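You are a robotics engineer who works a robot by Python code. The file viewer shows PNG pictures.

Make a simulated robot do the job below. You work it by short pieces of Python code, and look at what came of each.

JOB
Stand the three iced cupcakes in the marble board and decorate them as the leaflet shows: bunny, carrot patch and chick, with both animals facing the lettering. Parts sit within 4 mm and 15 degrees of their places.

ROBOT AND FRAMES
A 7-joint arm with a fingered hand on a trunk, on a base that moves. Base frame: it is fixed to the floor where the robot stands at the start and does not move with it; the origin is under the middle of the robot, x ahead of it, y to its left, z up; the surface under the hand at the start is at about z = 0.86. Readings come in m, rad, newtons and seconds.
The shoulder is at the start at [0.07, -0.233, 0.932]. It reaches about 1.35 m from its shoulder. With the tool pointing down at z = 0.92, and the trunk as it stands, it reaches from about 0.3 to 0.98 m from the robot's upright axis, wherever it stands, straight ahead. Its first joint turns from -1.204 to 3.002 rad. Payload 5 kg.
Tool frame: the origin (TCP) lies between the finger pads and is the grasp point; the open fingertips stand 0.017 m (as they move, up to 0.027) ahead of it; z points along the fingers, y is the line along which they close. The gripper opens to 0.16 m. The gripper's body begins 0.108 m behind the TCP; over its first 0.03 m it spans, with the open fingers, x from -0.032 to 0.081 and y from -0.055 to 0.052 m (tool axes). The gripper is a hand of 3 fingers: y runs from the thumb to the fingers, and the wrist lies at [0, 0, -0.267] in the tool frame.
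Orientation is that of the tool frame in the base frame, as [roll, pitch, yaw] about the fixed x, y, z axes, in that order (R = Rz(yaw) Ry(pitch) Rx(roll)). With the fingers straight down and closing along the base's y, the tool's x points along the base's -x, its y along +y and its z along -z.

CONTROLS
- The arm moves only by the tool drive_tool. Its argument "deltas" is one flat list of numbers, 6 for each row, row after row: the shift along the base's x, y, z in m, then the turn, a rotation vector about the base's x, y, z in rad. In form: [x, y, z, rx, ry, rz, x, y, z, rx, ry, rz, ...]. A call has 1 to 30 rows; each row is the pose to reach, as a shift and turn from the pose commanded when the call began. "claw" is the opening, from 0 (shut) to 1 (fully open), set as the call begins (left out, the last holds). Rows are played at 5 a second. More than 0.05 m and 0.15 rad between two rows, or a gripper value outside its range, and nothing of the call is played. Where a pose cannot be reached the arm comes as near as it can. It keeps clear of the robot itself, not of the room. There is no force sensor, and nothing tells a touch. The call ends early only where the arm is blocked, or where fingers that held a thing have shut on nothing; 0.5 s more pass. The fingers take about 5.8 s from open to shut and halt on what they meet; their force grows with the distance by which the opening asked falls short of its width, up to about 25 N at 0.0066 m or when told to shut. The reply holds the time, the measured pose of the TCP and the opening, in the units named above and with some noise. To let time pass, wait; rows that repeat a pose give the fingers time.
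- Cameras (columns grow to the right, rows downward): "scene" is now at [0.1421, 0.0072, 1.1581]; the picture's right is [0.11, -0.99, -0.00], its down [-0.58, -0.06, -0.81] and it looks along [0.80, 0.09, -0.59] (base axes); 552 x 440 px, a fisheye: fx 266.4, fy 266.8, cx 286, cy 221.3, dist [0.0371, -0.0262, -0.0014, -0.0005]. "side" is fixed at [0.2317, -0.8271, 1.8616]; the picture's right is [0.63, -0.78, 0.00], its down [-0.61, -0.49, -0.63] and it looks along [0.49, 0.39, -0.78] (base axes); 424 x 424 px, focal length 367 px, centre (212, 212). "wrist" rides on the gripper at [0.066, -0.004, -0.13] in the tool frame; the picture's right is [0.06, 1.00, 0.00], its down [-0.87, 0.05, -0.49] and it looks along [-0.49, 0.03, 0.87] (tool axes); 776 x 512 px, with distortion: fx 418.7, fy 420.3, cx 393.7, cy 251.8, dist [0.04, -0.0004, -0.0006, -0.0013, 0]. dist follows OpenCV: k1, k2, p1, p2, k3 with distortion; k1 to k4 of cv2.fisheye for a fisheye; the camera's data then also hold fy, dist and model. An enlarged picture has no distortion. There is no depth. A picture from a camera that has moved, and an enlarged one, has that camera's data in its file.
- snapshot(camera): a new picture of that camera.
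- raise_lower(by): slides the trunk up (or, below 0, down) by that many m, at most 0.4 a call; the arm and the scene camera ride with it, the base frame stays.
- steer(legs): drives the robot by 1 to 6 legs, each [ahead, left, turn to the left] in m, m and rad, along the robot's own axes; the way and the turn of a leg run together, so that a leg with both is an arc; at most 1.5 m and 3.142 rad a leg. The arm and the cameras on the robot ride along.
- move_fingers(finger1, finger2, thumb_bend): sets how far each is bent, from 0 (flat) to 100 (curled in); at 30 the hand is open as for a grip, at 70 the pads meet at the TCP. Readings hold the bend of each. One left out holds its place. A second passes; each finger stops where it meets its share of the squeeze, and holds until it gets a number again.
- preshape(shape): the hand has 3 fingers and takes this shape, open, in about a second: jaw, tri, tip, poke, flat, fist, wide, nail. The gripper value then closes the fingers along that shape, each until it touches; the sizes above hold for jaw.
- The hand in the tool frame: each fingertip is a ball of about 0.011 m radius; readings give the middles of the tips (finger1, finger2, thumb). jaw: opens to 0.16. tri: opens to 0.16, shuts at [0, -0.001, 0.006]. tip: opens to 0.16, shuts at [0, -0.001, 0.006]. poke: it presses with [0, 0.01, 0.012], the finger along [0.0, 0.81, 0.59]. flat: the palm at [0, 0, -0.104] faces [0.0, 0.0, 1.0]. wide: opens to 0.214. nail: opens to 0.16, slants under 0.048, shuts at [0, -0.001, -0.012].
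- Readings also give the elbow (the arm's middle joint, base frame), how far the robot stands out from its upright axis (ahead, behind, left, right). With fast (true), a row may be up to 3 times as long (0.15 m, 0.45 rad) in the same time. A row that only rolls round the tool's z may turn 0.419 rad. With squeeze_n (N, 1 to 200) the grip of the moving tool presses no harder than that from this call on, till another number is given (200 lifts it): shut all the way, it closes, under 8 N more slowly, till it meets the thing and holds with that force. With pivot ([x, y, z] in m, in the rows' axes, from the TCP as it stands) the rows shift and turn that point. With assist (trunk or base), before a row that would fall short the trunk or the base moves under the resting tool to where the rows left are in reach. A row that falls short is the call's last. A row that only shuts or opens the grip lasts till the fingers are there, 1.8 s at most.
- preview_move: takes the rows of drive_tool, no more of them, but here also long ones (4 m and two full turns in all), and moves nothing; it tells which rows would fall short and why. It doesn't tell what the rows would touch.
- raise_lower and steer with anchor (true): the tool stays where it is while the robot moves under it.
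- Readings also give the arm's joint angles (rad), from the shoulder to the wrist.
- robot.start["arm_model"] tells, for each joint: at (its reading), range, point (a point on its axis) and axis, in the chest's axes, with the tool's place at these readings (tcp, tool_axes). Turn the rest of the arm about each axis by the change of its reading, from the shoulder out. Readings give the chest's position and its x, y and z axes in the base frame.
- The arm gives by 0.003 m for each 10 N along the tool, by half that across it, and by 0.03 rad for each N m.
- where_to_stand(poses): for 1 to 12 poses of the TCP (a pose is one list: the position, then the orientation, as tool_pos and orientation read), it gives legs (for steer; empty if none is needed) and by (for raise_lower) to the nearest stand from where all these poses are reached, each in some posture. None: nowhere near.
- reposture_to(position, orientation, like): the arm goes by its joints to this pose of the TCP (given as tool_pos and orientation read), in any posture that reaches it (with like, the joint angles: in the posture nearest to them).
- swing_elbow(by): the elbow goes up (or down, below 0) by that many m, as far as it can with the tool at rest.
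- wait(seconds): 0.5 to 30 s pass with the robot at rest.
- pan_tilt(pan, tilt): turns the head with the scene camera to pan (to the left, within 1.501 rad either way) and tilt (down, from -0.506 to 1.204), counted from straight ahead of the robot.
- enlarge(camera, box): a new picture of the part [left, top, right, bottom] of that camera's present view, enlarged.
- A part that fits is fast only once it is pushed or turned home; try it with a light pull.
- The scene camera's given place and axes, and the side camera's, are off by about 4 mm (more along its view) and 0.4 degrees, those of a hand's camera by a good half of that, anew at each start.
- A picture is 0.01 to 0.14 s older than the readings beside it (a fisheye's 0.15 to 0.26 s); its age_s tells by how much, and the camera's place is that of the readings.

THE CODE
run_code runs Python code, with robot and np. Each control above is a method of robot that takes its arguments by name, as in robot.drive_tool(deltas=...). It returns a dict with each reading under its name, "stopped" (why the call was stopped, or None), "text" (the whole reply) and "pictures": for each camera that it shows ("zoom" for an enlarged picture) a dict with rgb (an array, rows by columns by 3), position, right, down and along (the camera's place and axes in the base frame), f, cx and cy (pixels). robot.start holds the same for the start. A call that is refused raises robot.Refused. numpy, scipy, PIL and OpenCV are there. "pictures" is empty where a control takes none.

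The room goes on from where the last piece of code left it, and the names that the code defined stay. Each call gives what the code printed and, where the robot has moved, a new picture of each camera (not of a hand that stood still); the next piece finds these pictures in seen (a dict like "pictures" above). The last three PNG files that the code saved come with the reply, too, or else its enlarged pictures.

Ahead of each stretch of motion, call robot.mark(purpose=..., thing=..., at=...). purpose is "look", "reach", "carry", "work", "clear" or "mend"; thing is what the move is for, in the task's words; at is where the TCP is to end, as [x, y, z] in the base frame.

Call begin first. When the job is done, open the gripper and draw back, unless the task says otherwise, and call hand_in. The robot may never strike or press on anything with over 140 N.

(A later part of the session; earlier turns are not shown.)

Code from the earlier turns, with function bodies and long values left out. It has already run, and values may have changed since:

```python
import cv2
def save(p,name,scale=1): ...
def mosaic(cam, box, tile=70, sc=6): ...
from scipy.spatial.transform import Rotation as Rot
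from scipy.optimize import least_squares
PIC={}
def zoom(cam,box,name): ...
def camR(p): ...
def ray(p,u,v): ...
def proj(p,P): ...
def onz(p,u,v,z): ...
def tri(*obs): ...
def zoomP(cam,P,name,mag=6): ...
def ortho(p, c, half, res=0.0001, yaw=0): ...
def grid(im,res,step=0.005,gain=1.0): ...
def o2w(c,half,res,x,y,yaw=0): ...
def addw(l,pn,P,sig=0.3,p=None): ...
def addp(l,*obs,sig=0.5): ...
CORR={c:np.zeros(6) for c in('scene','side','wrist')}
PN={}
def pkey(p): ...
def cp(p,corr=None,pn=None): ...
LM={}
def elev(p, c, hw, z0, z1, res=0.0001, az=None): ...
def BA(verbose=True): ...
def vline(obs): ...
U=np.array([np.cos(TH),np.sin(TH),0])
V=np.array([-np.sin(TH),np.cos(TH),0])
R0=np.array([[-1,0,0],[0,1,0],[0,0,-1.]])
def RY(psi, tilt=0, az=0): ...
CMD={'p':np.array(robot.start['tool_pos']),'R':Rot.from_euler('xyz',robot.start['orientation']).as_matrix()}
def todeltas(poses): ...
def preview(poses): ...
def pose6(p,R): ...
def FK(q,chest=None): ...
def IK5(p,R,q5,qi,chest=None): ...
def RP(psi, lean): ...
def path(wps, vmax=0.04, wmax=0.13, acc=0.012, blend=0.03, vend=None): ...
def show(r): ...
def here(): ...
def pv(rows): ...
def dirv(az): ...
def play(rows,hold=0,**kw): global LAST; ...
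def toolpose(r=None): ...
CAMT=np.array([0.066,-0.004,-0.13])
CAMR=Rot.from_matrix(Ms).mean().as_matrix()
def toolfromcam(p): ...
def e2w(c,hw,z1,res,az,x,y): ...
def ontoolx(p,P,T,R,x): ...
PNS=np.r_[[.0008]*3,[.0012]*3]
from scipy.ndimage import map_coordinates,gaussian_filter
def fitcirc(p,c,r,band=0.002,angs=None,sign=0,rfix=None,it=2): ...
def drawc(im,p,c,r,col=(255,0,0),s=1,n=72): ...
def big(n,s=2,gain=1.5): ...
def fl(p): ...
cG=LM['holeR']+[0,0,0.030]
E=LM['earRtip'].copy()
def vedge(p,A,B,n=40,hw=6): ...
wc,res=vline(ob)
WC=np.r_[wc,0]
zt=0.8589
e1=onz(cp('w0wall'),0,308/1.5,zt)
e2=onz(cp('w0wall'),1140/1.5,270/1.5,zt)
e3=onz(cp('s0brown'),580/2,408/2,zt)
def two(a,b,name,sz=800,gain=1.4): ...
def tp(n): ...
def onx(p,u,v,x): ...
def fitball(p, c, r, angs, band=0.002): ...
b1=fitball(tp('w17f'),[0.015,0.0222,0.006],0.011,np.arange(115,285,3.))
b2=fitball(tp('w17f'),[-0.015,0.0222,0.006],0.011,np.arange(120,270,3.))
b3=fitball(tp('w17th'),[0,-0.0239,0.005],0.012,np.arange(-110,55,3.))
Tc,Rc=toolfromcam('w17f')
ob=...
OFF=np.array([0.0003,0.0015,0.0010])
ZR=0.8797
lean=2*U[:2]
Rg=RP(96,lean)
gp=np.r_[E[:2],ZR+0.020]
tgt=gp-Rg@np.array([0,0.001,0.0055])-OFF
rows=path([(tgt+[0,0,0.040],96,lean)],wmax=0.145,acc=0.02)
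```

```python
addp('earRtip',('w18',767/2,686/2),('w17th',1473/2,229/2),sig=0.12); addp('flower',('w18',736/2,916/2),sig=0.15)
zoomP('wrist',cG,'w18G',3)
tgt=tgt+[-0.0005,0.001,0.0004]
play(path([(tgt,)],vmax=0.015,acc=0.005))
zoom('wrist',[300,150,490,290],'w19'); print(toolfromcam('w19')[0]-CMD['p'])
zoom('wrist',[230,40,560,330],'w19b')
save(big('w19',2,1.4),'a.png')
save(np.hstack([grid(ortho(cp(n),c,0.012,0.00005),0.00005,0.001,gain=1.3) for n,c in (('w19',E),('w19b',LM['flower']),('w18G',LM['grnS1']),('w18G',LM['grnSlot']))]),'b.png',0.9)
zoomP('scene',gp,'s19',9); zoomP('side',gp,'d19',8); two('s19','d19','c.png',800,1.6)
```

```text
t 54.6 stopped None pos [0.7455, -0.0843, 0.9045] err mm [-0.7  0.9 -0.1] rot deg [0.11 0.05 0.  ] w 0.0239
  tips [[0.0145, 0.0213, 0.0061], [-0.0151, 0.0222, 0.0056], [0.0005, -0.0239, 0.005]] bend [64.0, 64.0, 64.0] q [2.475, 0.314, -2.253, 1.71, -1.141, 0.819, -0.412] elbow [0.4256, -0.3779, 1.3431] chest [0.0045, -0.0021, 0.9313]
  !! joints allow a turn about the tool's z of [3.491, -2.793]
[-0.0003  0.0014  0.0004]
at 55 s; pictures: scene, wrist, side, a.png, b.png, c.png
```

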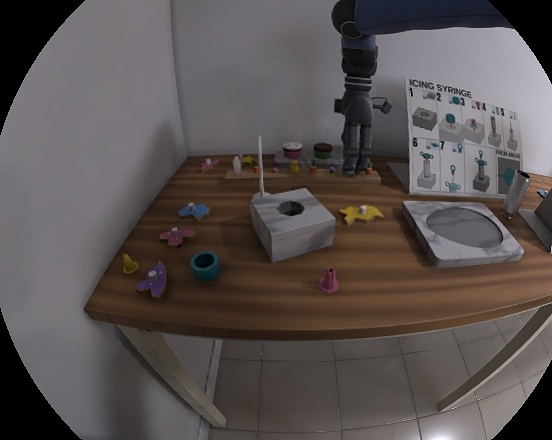

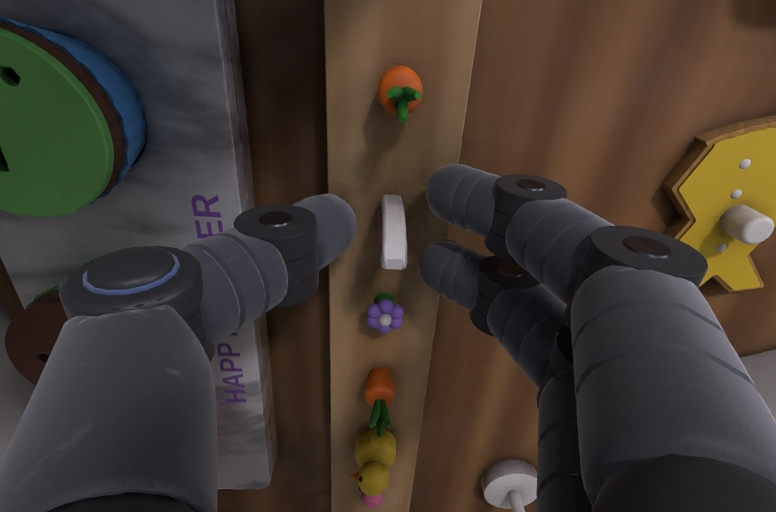

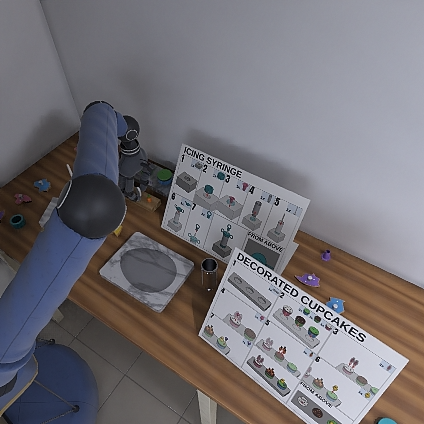

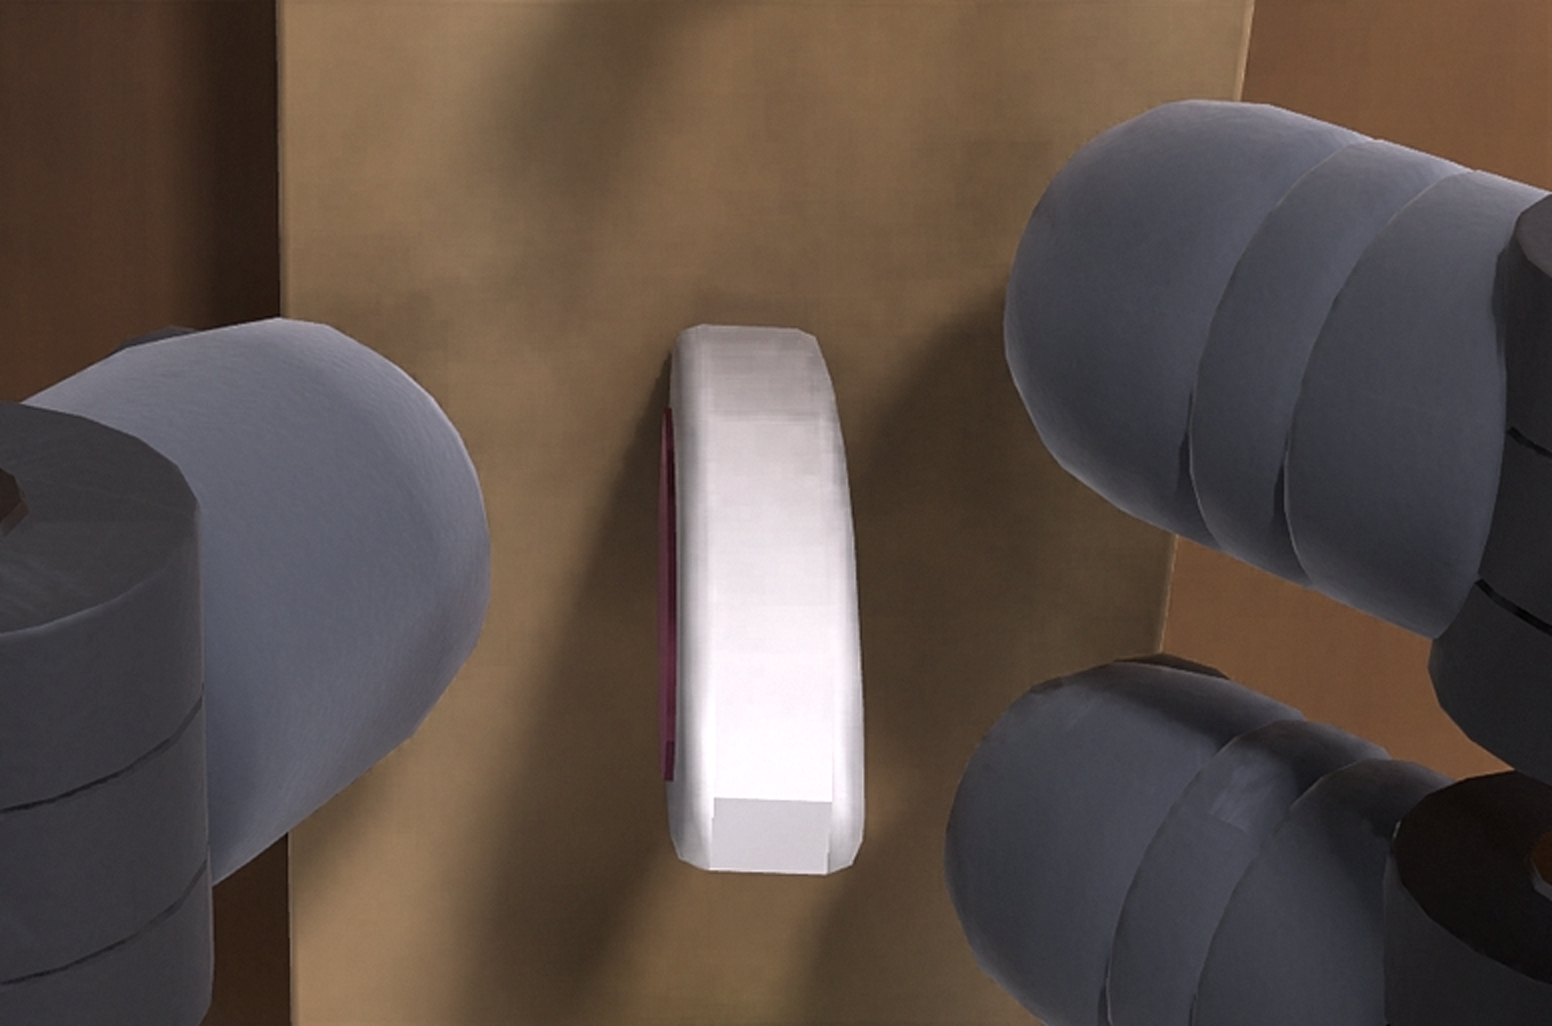

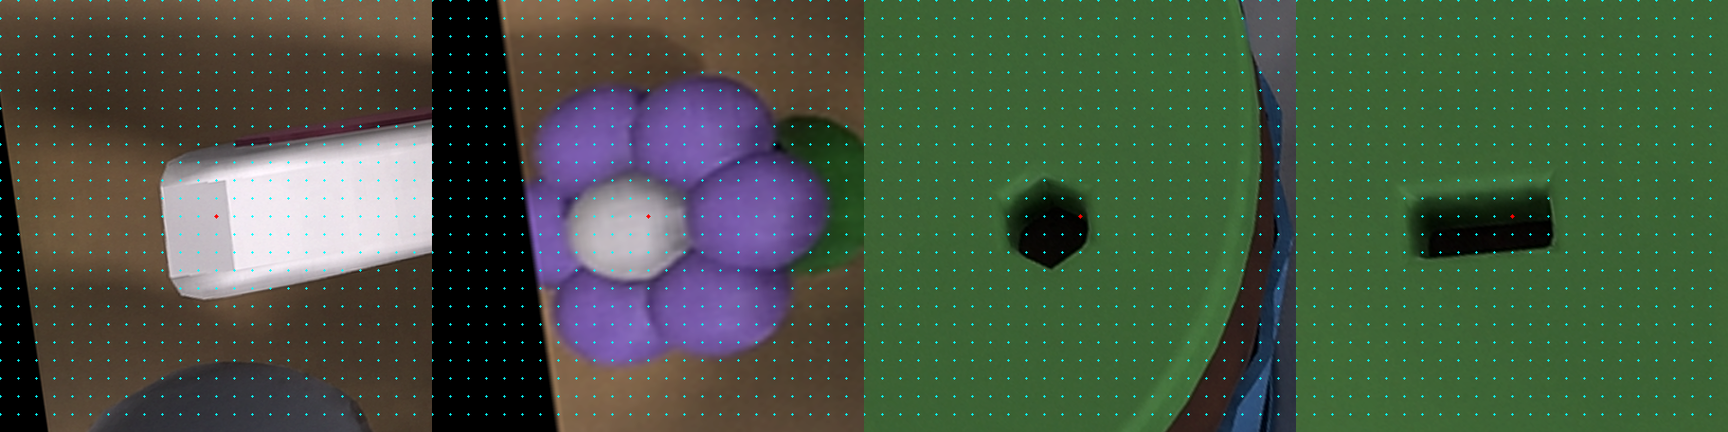

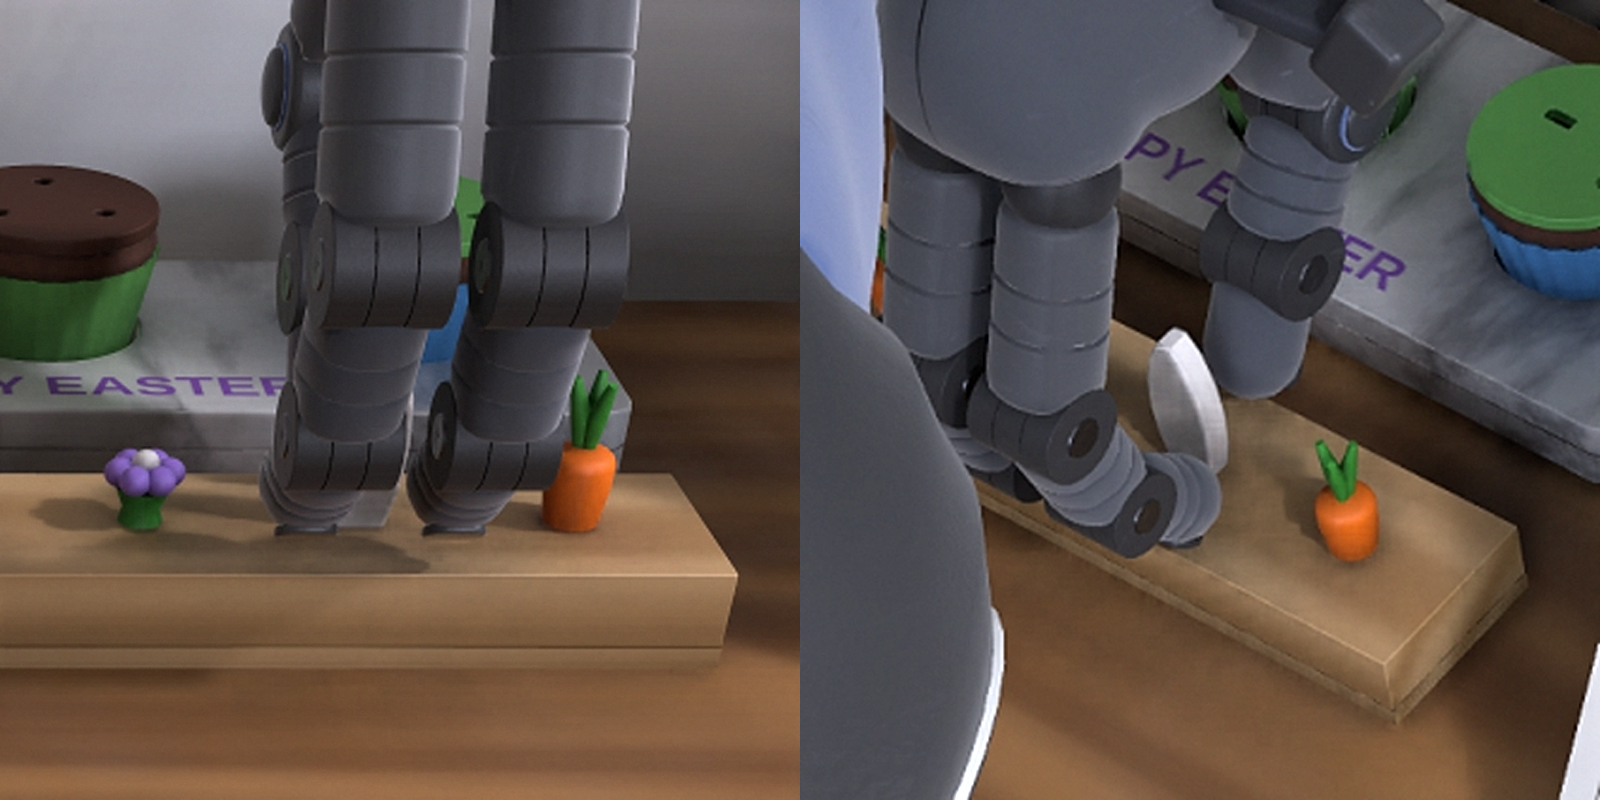

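```python
addp('earRtip',('w19',771.5/2,836/2),sig=0.1); addw('flower','w19b',o2w(LM['flower'],0.012,0.00005,(629-432)/.9,229/.9),0.15,cp('w19b'))
addw('grnS1','w18G',o2w(LM['grnS1'],0.012,0.00005,(1046-864)/.9,215/.9),0.12,cp('w18G')); addw('grnSlot','w18G',o2w(LM['grnSlot'],0.012,0.00005,(1479-1296)/.9,216/.9),0.12,cp('w18G'))
play([here()],claw=0,squeeze_n=8)
zoom('wrist',[300,150,490,290],'w20'); save(big('w20',2,1.4),'a.png')
zoomP('scene',gp,'s20',9); zoomP('side',gp,'d20',8); two('s20','d20','c.png',800,1.6)
```

```text
t 56.1 stopped None pos [0.7457, -0.0842, 0.9047] err mm [-0.5  1.   0.1] rot deg [ 0.13 -0.12  0.  ] w 0.0002
  tips [[0.0159, 0.0133, 0.0059], [-0.0155, 0.01, 0.0058], [-0.0002, -0.0102, 0.0044]] bend [69.0, 70.0, 70.0] q [2.475, 0.314, -2.253, 1.71, -1.141, 0.819, -0.412] elbow [0.4256, -0.3779, 1.3431] chest [0.0046, -0.002, 0.9313]
  !! joints allow a turn about the tool's z of [3.491, -2.793]
at 56 s; pictures: scene, wrist, side, a.png, c.png
```

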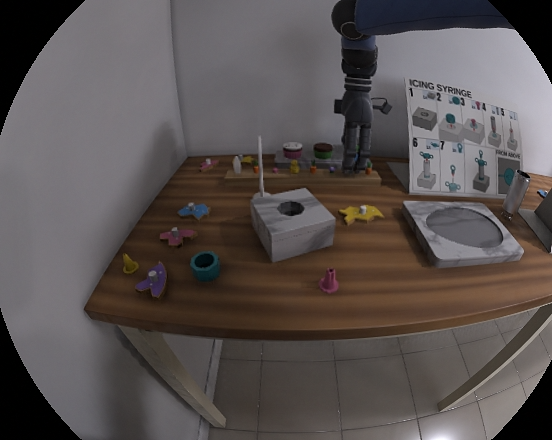

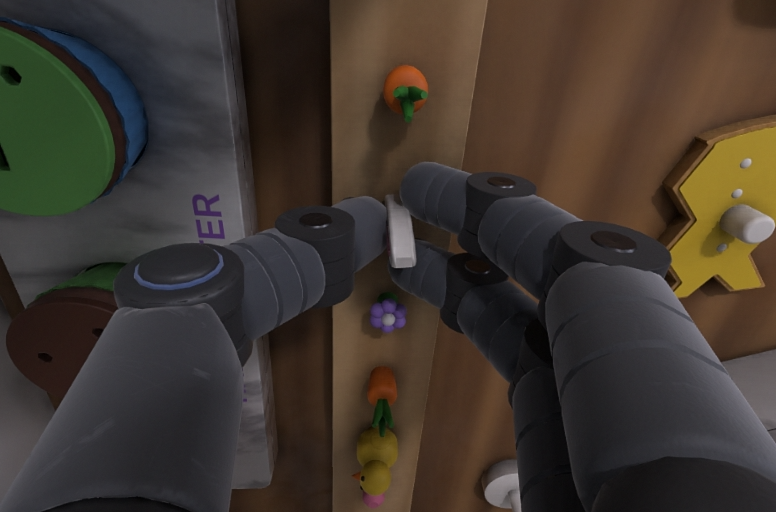

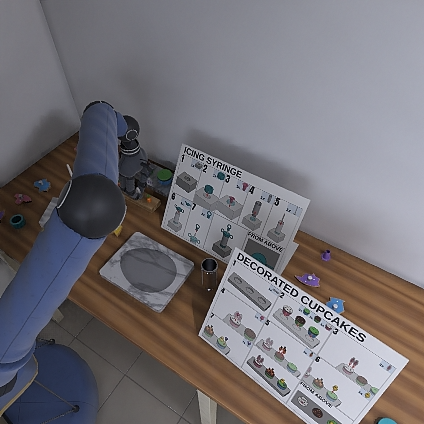

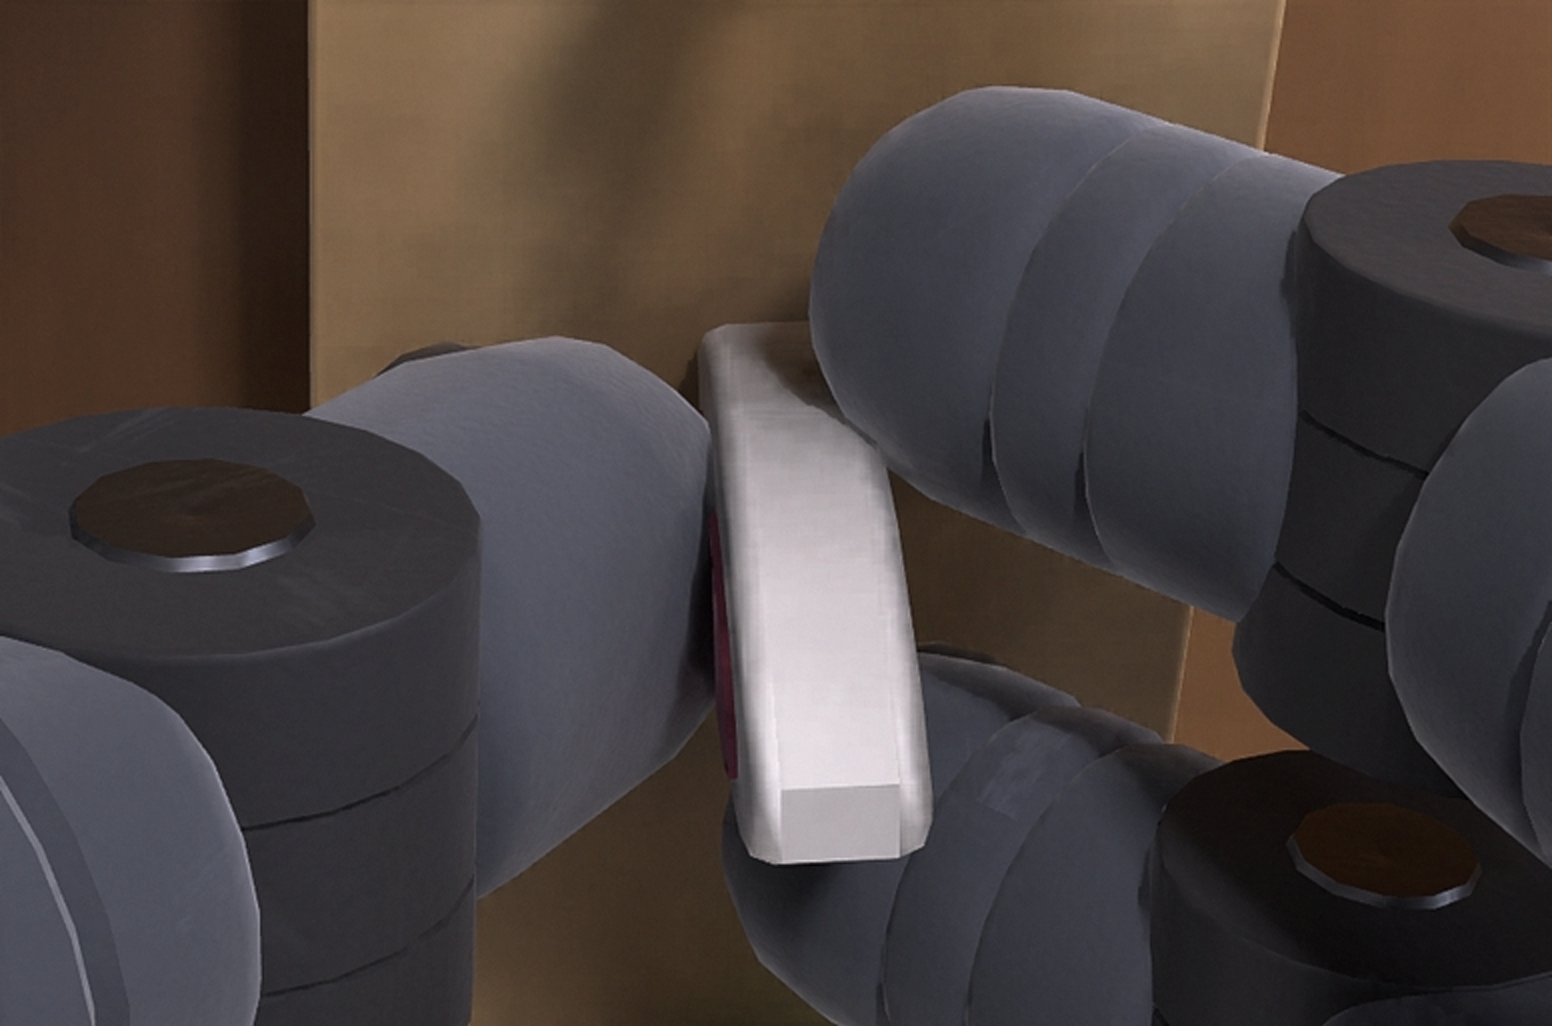

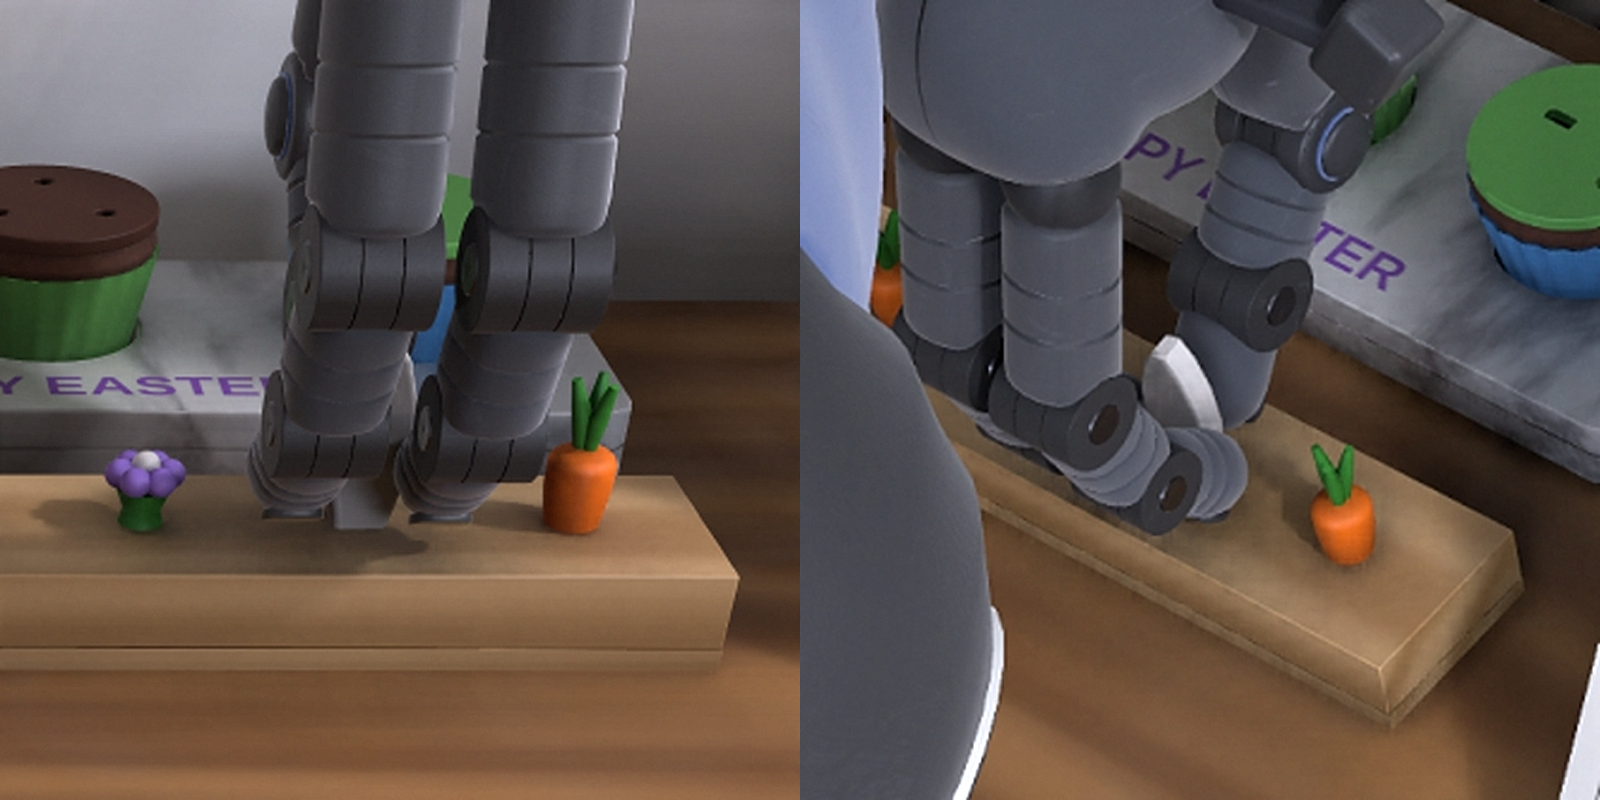

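```python
BU=np.radians(5.0); UB=np.array([np.cos(BU),np.sin(BU),0]);VB=np.array([-np.sin(BU),np.cos(BU),0])
bc=(LM['bunE1']+LM['bunE2'])/2; bc[2]=LM['bunN'][2]
SLR=bc+0.0112*UB-0.0105*VB; SLL=bc+0.0112*UB+0.0105*VB; print(SLR,SLL)
robot.mark(purpose='carry',thing='bunny ear',at=fl(SLR+[0,0,0.0255]))
play(path([(CMD['p']+[0,0,0.03],)],vmax=0.008,acc=0.004))
zoom('wrist',[300,150,490,290],'w21'); save(big('w21',2,1.4),'a.png')
zoomP('scene',gp+[0,0,0.02],'s21',9); zoomP('side',gp+[0,0,0.02],'d21',8); two('s21','d21','c.png',800,1.6)
```

```text
[0.8577 0.0576 0.9098] [0.8559 0.0785 0.9098]
t 57.6 stopped None pos [0.7457, -0.084, 0.936] err mm [-0.5  1.2  1.4] rot deg [ 0.13 -0.12  0.  ] w 0.0002
  tips [[0.0159, 0.0133, 0.0059], [-0.0157, 0.0092, 0.0051], [0.0003, -0.0096, 0.0039]] bend [69.0, 71.0, 70.0] q [2.506, 0.302, -2.257, 1.676, -1.173, 0.864, -0.452] elbow [0.4143, -0.3708, 1.3581] chest [0.0043, -0.0019, 0.9313]
  !! joints allow a turn about the tool's z of [3.491, -2.618]
at 58 s; pictures: scene, wrist, side, a.png, c.png
```

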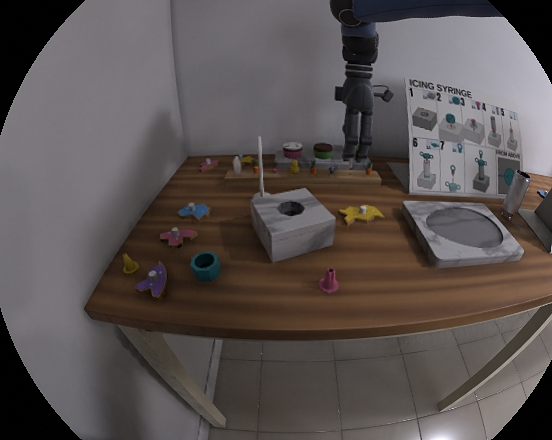

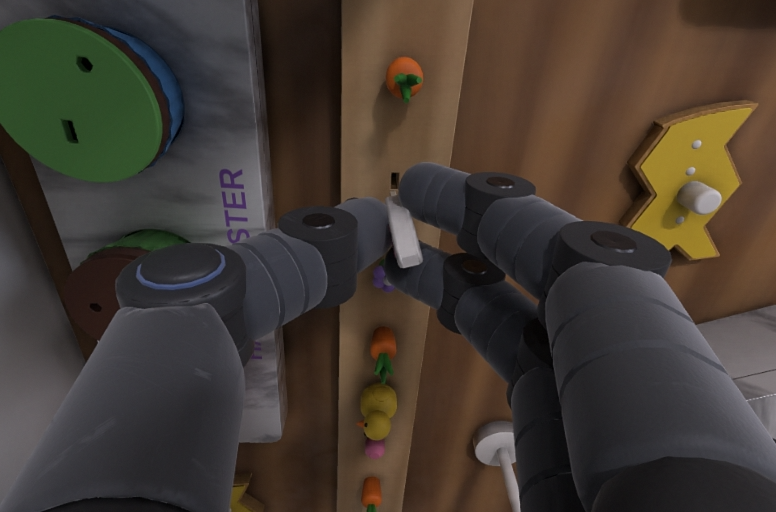

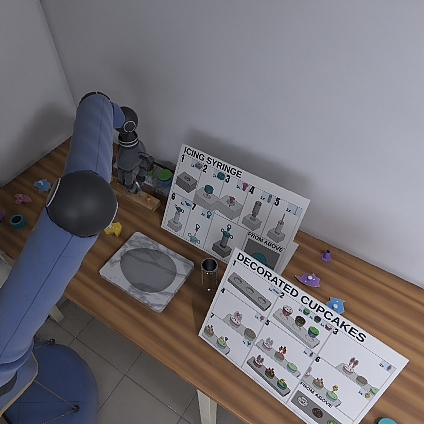

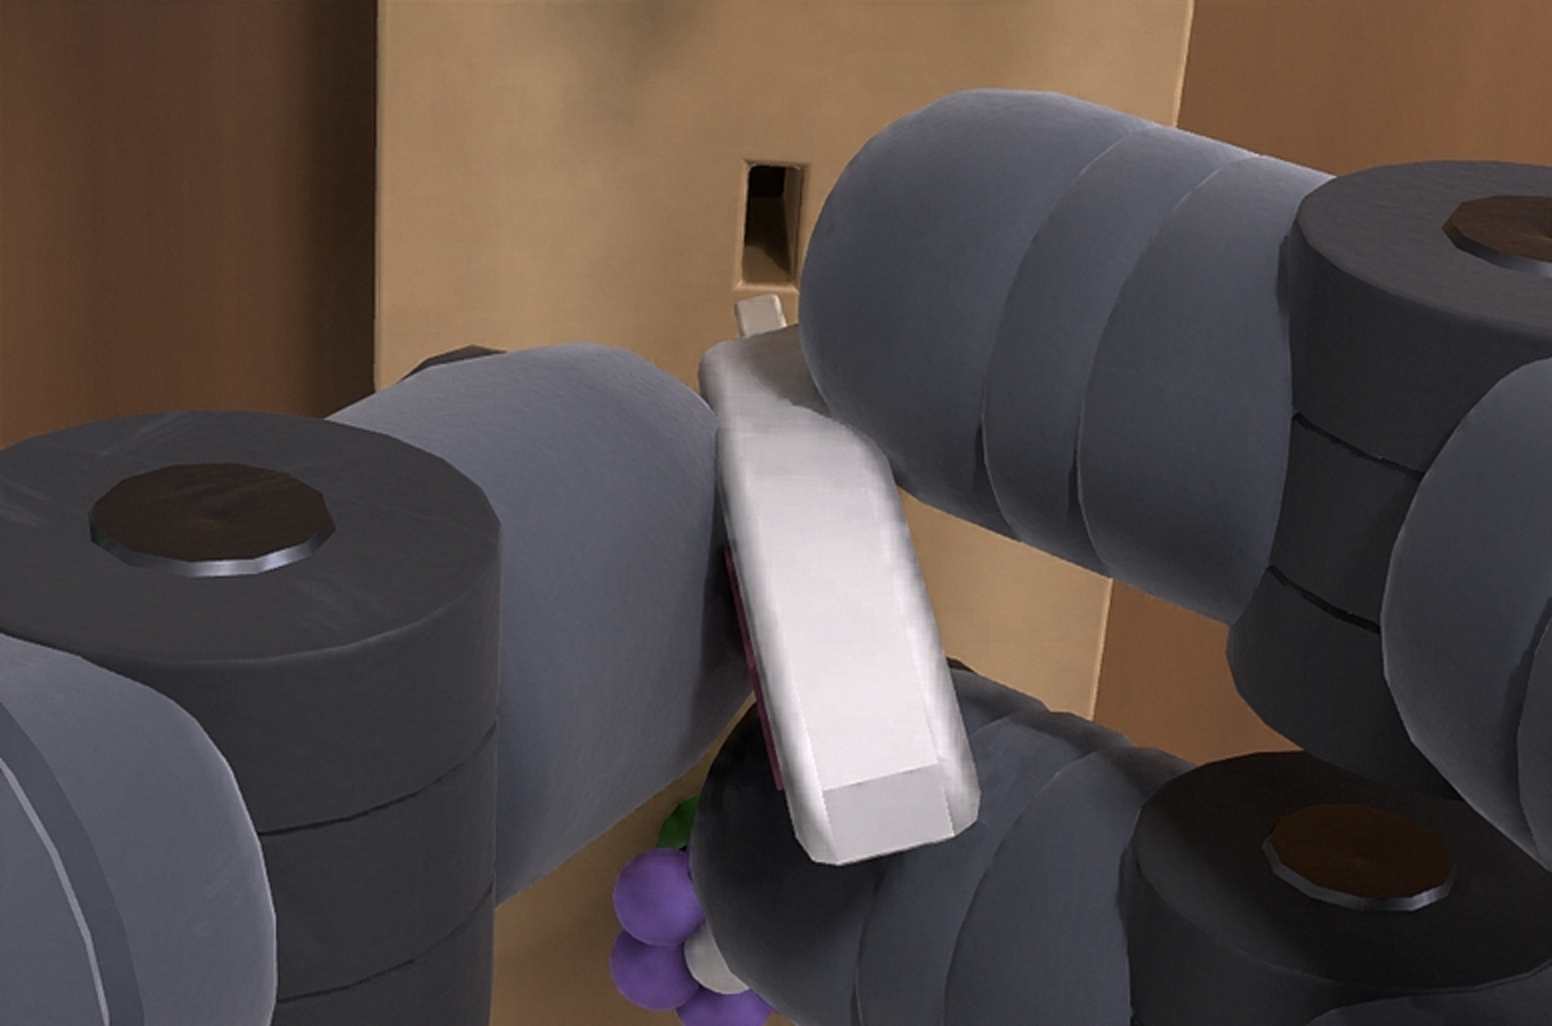

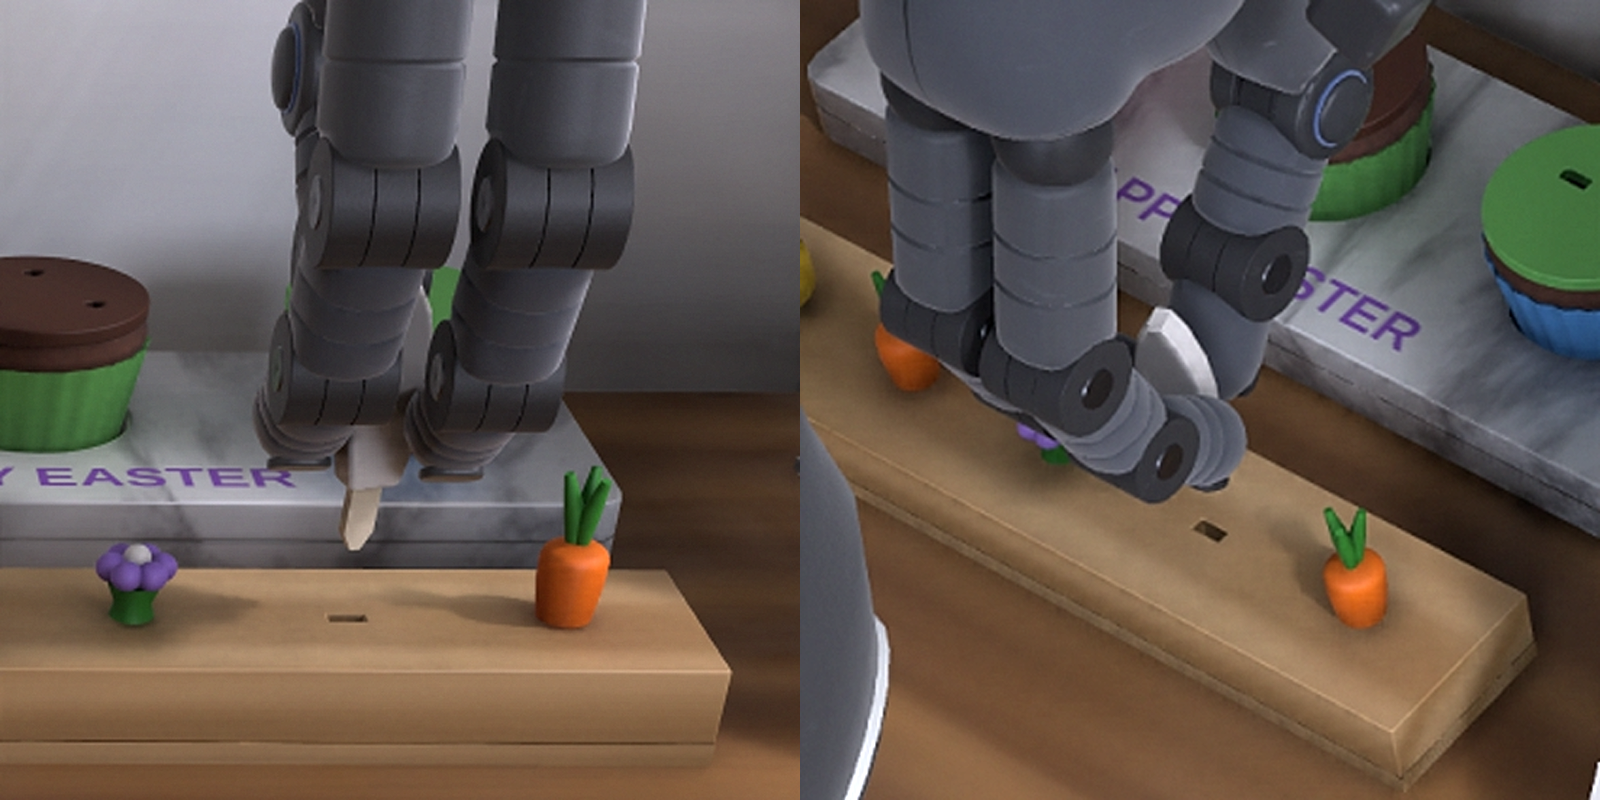

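```python
def local(obs,fixed=()):
    # obs: (landmark, picture name, u, v); fits this moment's pose noise and the unknown landmarks
    keys=sorted({pkey(PIC[o[1]]) for o in obs if PIC[o[1]]['cam']!='side'})
    for k in keys: PN.pop(k,None)
    ls=sorted({o[0] for o in obs if o[0] not in fixed})
    X0=np.array([tri(*[(cp(o[1]),o[2],o[3]) for o in obs if o[0]==l])[0] for l in ls]).reshape(-1,3)
    def err(x):
        K=x[:6*len(keys)].reshape(-1,6)*PNS; X=X0+x[6*len(keys):].reshape(-1,3)*1e-3; out=[]
        for l,n,u,v in obs:
            k=pkey(PIC[n]); o,d=ray(cp(n,pn=K[keys.index(k)] if k in keys else np.zeros(6)),u,v)
            w=(LM[l] if l in fixed else X[ls.index(l)])-o; out.append(w-d*(w@d))
        return np.array(out)
    sg=np.array([0.12e-3 if PIC[o[1]]['cam']=='wrist' else 0.25e-3 for o in obs])
    s=least_squares(lambda x:np.r_[(err(x)/sg[:,None]).ravel(),x[:6*len(keys)]],np.zeros(6*len(keys)+3*len(ls)),max_nfev=6)
    for k,v in zip(keys,s.x[:6*len(keys)].reshape(-1,6)*PNS): PN[k]=v
    print('res mm',np.round(np.linalg.norm(err(s.x),axis=1)*1000,2))
    return dict(zip(ls,X0+s.x[6*len(keys):].reshape(-1,3)*1e-3))
def truetool(n):
    p=cp(n);t=tp(n); R=camR(p)@camR(t).T; return p['position']-R@t['position'],R
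a_=552/800;b_=424/800
X=local([('slot','w21',771/2,226/2),('slot','s21',348*a_,618*a_),('slot','d21',410*b_,531.5*b_),
         ('top','w21',888/2,812/2),('top','d21',357*b_,315*b_),
         ('tip','w21',757/2,302/2),('tip','s21',354*a_,548*a_),
         ('brR','s21',94*a_,304*a_),('brB','s21',34*a_,272*a_)],fixed=('brR','brB'))
print(X); ax=X['top']-X['tip']; print(np.linalg.norm(ax),np.degrees(ax/np.linalg.norm(ax)))
T,R=truetool('w21'); print('tool',T-CMD['p'],'top',R.T@(X['top']-T),'tip',R.T@(X['tip']-T))
def topyaw(n,pts,c,axis):
    P=[]
    for u,v in pts:
        o,d=ray(cp(n),u,v); P.append(o+d*((c-o)@axis)/(d@axis))
    P=np.array(P); a=(P[1]-P[0]+P[2]-P[3])/2; b=(P[3]-P[0]+P[2]-P[1])/2
    print('sides',np.linalg.norm(a),np.linalg.norm(b),'az',np.degrees(np.arctan2(a[1],a[0])),np.degrees(np.arctan2(b[1],b[0]))); return a,b
topyaw('w21',np.array([(822,790),(935,764),(954,836),(839,862)])/2,X['top'],ax)
topyaw('w19',np.array([(714,797),(832,801),(829,874),(711,869)])/2,E,np.array([0,0,1]))
save(grid(elev(cp('s21'),X['tip'],0.015,X['tip'][2]-0.005,X['tip'][2]+0.035,0.00005),0.00005,0.002,gain=1.8),'a.png')
zoom('wrist',[360,170,440,280],'w21b'); save(big('w21b',2.4,1.4),'b.png')
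```

```text
res mm [0.16 0.47 0.25 0.03 0.14 0.12 0.54 0.22 0.22]
{'slot': array([ 0.7432, -0.0851,  0.8799]), 'tip': array([ 0.7447, -0.0853,  0.8949]), 'top': array([ 0.7414, -0.0874,  0.9564])}
0.061600187531927676 [-3.0857 -1.9079 57.1808]
tool [0.0004 0.0012 0.0008] top [ 0.0027  0.0061 -0.0209] tip [0.001  0.0007 0.0405]
sides 0.004871136761657653 0.003581632538082629 az -158.70821351050643 112.7841734721281
sides 0.005058952264312465 0.003623887245361467 az -174.1914344536042 97.64042756836653
at 58 s; pictures: a.png, b.png
```

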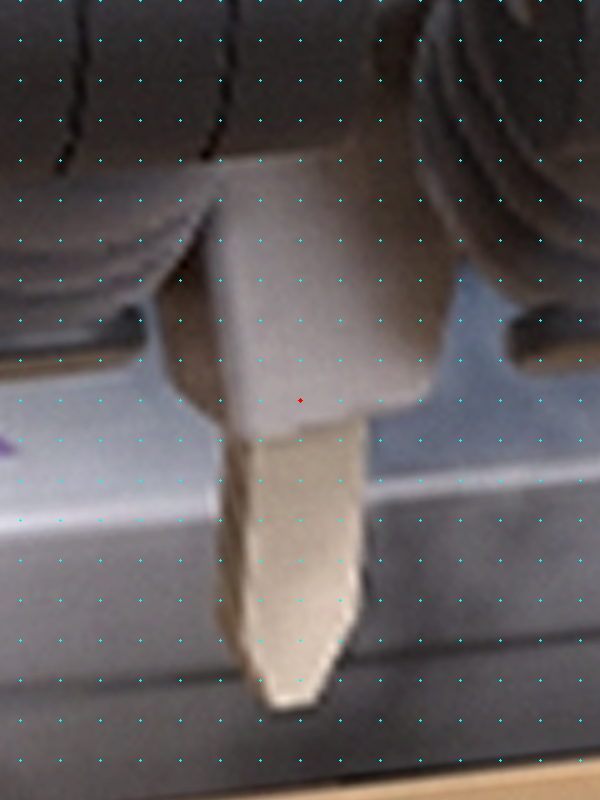

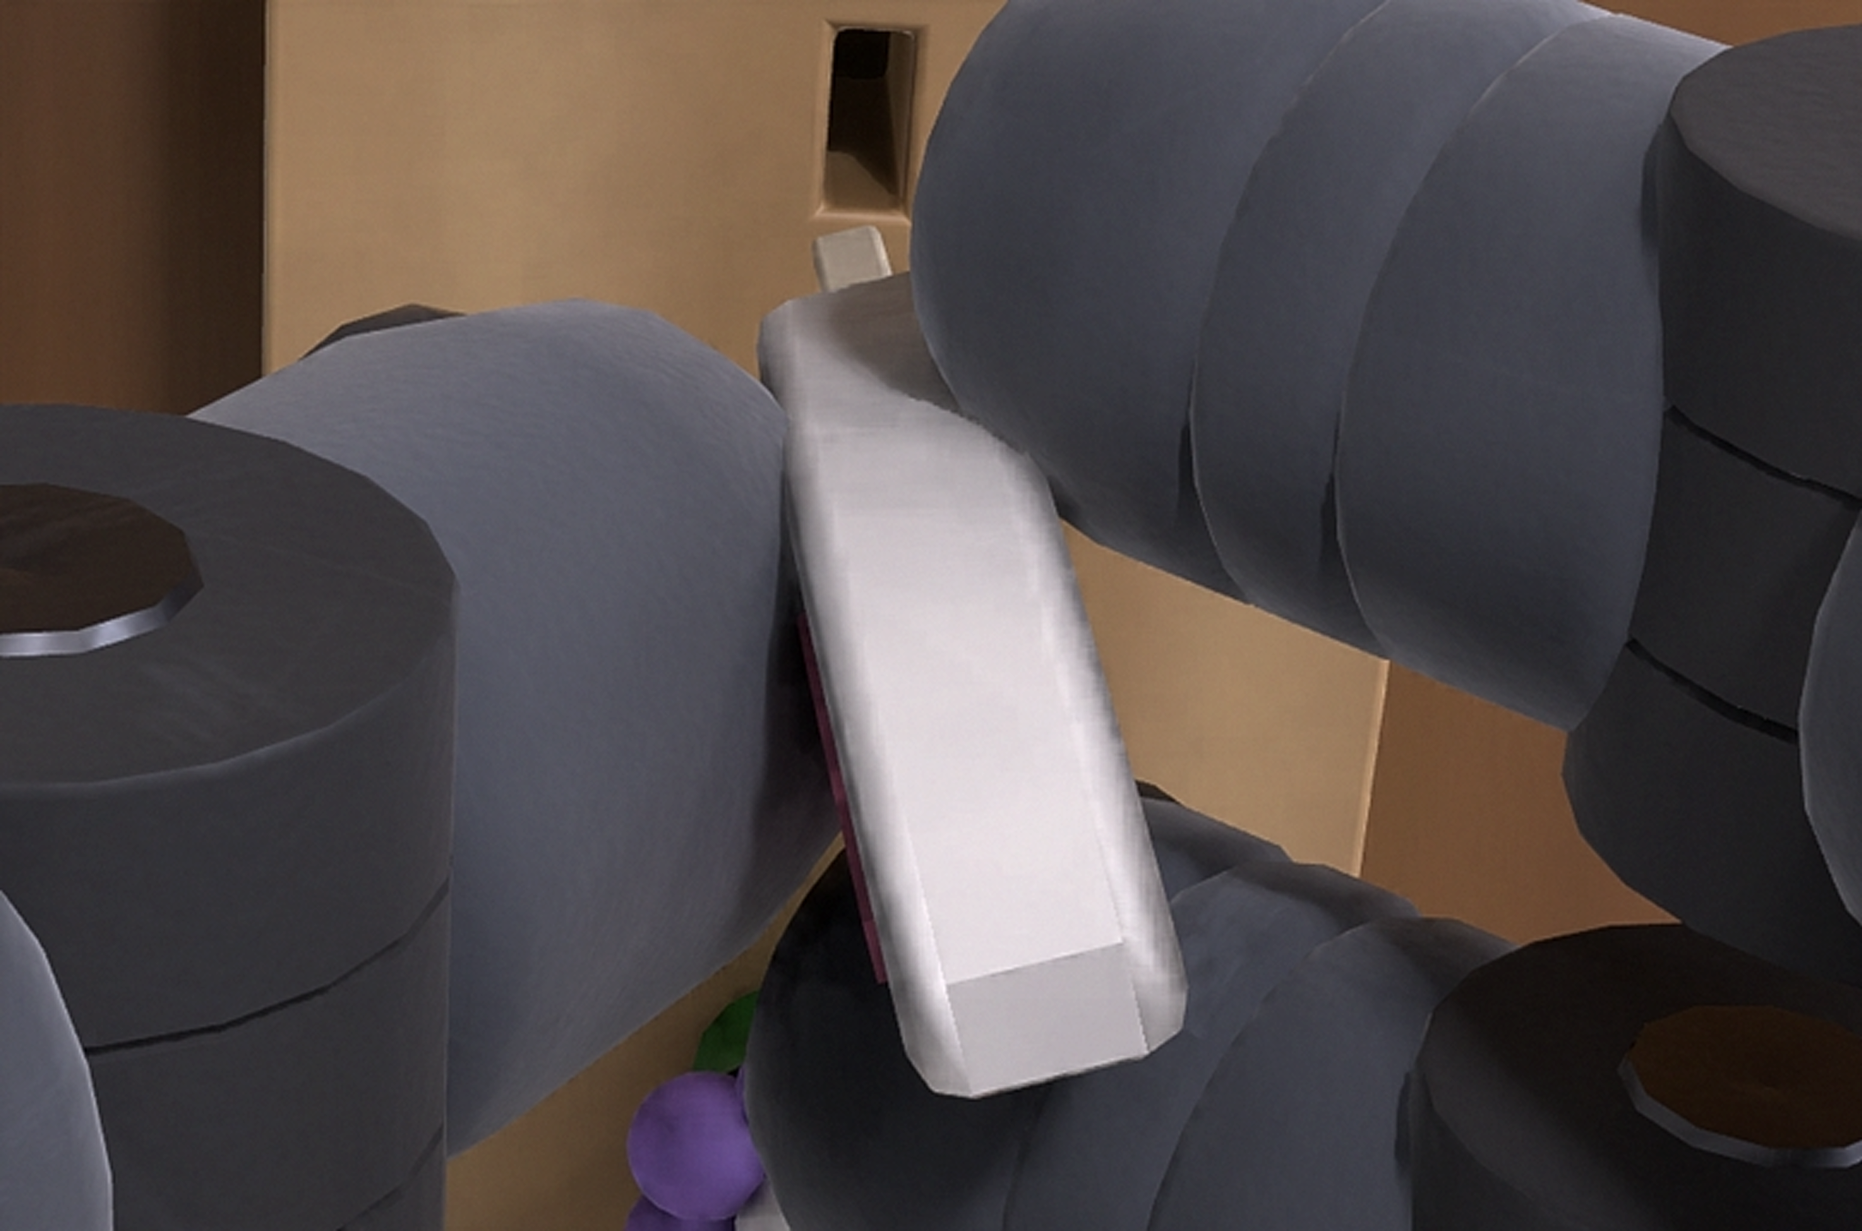

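```python
def fitpart(obs,p0,R0_,wts=None):
    # obs: (point in part frame [mm], picture, u, v)
    def f(x):
        R=Rot.from_rotvec(x[3:]*0.02).as_matrix()@R0_; out=[]
        for P,n,u,v in obs:
            o,d=ray(cp(n),u,v); w=p0+x[:3]*1e-3+R@np.array(P)*1e-3-o
            out.append((w-d*(w@d))/(0.05e-3 if PIC[n]['cam']=='wrist' else 0.3e-3))
        return np.ravel(out)
    s=least_squares(f,np.zeros(6)); R=Rot.from_rotvec(s.x[3:]*0.02).as_matrix()@R0_; p=p0+s.x[:3]*1e-3
    sd=np.sqrt(np.diag(np.linalg.pinv(s.jac.T@s.jac)))
    print('res/sig',np.round(np.linalg.norm(s.fun.reshape(-1,3),axis=1),1),'sd mm',np.round(sd[:3],2),'deg',np.round(np.degrees(sd[3:]*0.02),2))
    print('base',p,'lean deg',np.round(np.degrees(R[:2,2]),2),'front az',np.round(np.degrees(np.arctan2(R[1,0],R[0,0])),1)); return p,R
def RZ(a): return Rot.from_euler('z',a,degrees=True).as_matrix()
def topsi(R,near):
    z=-R[:,2]; l=np.arccos(np.clip(z[2],-1,1)); lean=np.degrees(l)*z[:2]/max(np.linalg.norm(z[:2]),1e-9)
    M=RP(0,lean)@R0.T; Y=M.T@R@R0.T; psi=np.degrees(np.arctan2(Y[1,0],Y[0,0])); psi+=360*np.round((near-psi)/360); return psi,lean
def plan(p,R,pt,Rt,near):
    # the commanded pose that takes the part from (p,R) to (pt,Rt)
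    D=Rt@R.T; off=OFFNOW; T=CMD['p']+off
    psi,lean=topsi(D@CMD['R'],near); return pt+D@(T-p)-off,psi,lean
LM['slotR']=np.array([0.7432,-0.0851,0.8797])
X=local([('slotR','w21',771/2,226/2),('slotR','s21',348*a_,618*a_),('slotR','d21',410*b_,531.5*b_),('top','w21',888/2,812/2),('top','d21',357*b_,315*b_)],fixed=('slotR',))
k=2.4
ob=[((2.5,-1.8,44),'w21b',946/k,985/k),((-2.5,-1.8,44),'w21b',1121/k,943/k),((-2.5,1.8,44),'w21b',1147/k,1054/k),((2.5,1.8,44),'w21b',971/k,1095/k),
    ((0,-3.1,-10),'w21b',846/k,232/k),((0,0,44),'d21',357*b_,315*b_)]
u,v=354*a_,548*a_; ob.append(((0,0,-14),'s21',u,v))
pe,Re=fitpart(ob,X['top']-[0,0,0.044],RZ(21))
T,R=truetool('w21'); OFFNOW=T-CMD['p']; print(OFFNOW)
tg,psi,lean=plan(pe,Re,SLR,RZ(185),-100); print(tg,psi,lean)
rows=path([(CMD['p']+[0,0.01,0.035],90),(tg+[-0.03,-0.01,0.055],psi,lean),(tg+[0,0,0.024],)],wmax=0.145,acc=0.02,blend=0.025); print(len(rows))
pv(np.vstack([rows[2::3],rows[-1],np.r_[tg,psi,lean]]))
```

```text
res mm [0.07 0.01 0.14 0.06 0.25]
res/sig [0.6 0.8 1.3 0.8 0.5 5.  3.6] sd mm [0.05 0.11 0.24] deg [0.09 0.07 0.52]
base [ 0.7435 -0.0852  0.9102] lean deg [-3.28 -1.27] front az 21.9
[0.0003 0.001  0.0008]
[0.8527 0.0565 0.9339] -100.8865178318037 [-5.4709  0.11  ]
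27
11 rows: every row is in reach
at 58 s; pictures: scene, wrist, side
```

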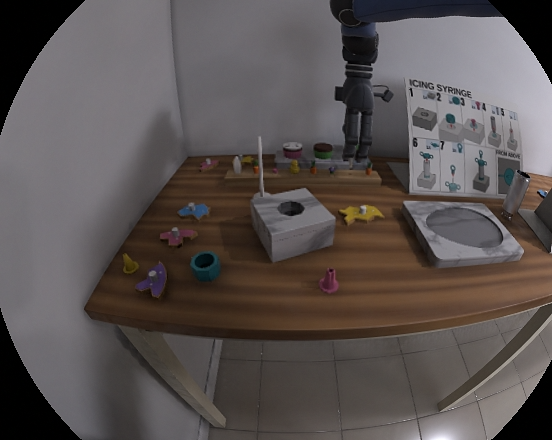

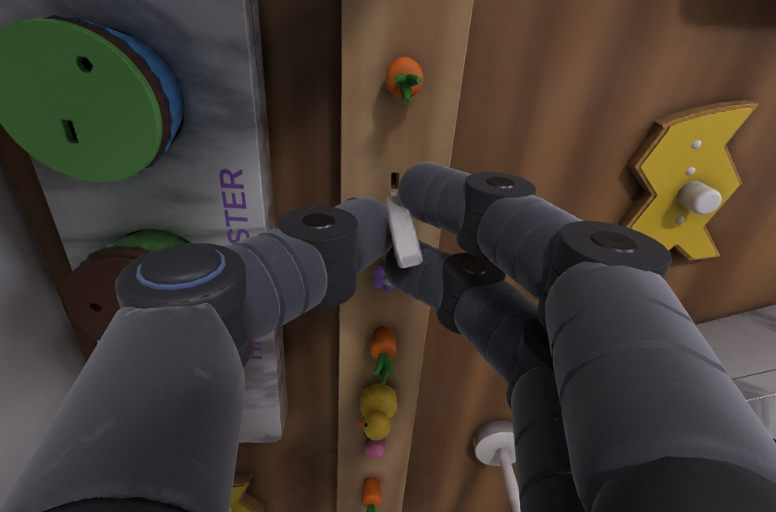

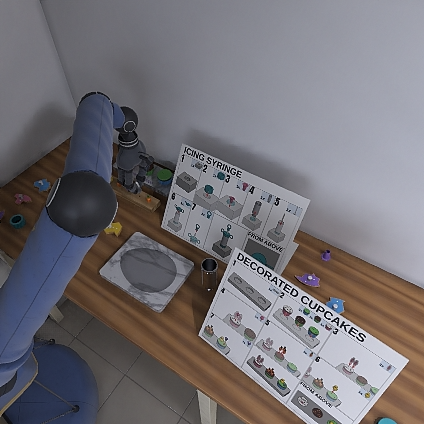

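```python
play(rows)
zoom('wrist',[360,170,440,280],'w22b'); save(big('w22b',2.4,1.4),'b.png')
zoom('wrist',[300,120,490,290],'w22'); save(big('w22',2,1.4),'a.png')
zoomP('scene',SLR+[0,0,0.025],'s22',12); zoomP('side',SLR+[0,0,0.025],'d22',12); two('s22','d22','c.png',900,1.6)
```

```text
t 63.4 stopped None pos [0.8527, 0.0581, 0.9585] err mm [0.  1.6 0.6] rot deg [-0.07 -0.01  0.25] w 0.0003
  tips [[0.0155, 0.012, 0.006], [-0.0156, 0.0098, 0.0068], [0.0003, -0.0096, 0.0039]] bend [70.0, 70.0, 70.0] q [2.349, 0.066, -2.122, 1.288, -1.312, 0.784, 2.887] elbow [0.48, -0.2368, 1.3148] chest [0.0048, -0.0011, 0.9302]
  !! joints allow a turn about the tool's z of [0.175, -6.283]
at 63 s; pictures: scene, wrist, side, b.png, a.png, c.png
```

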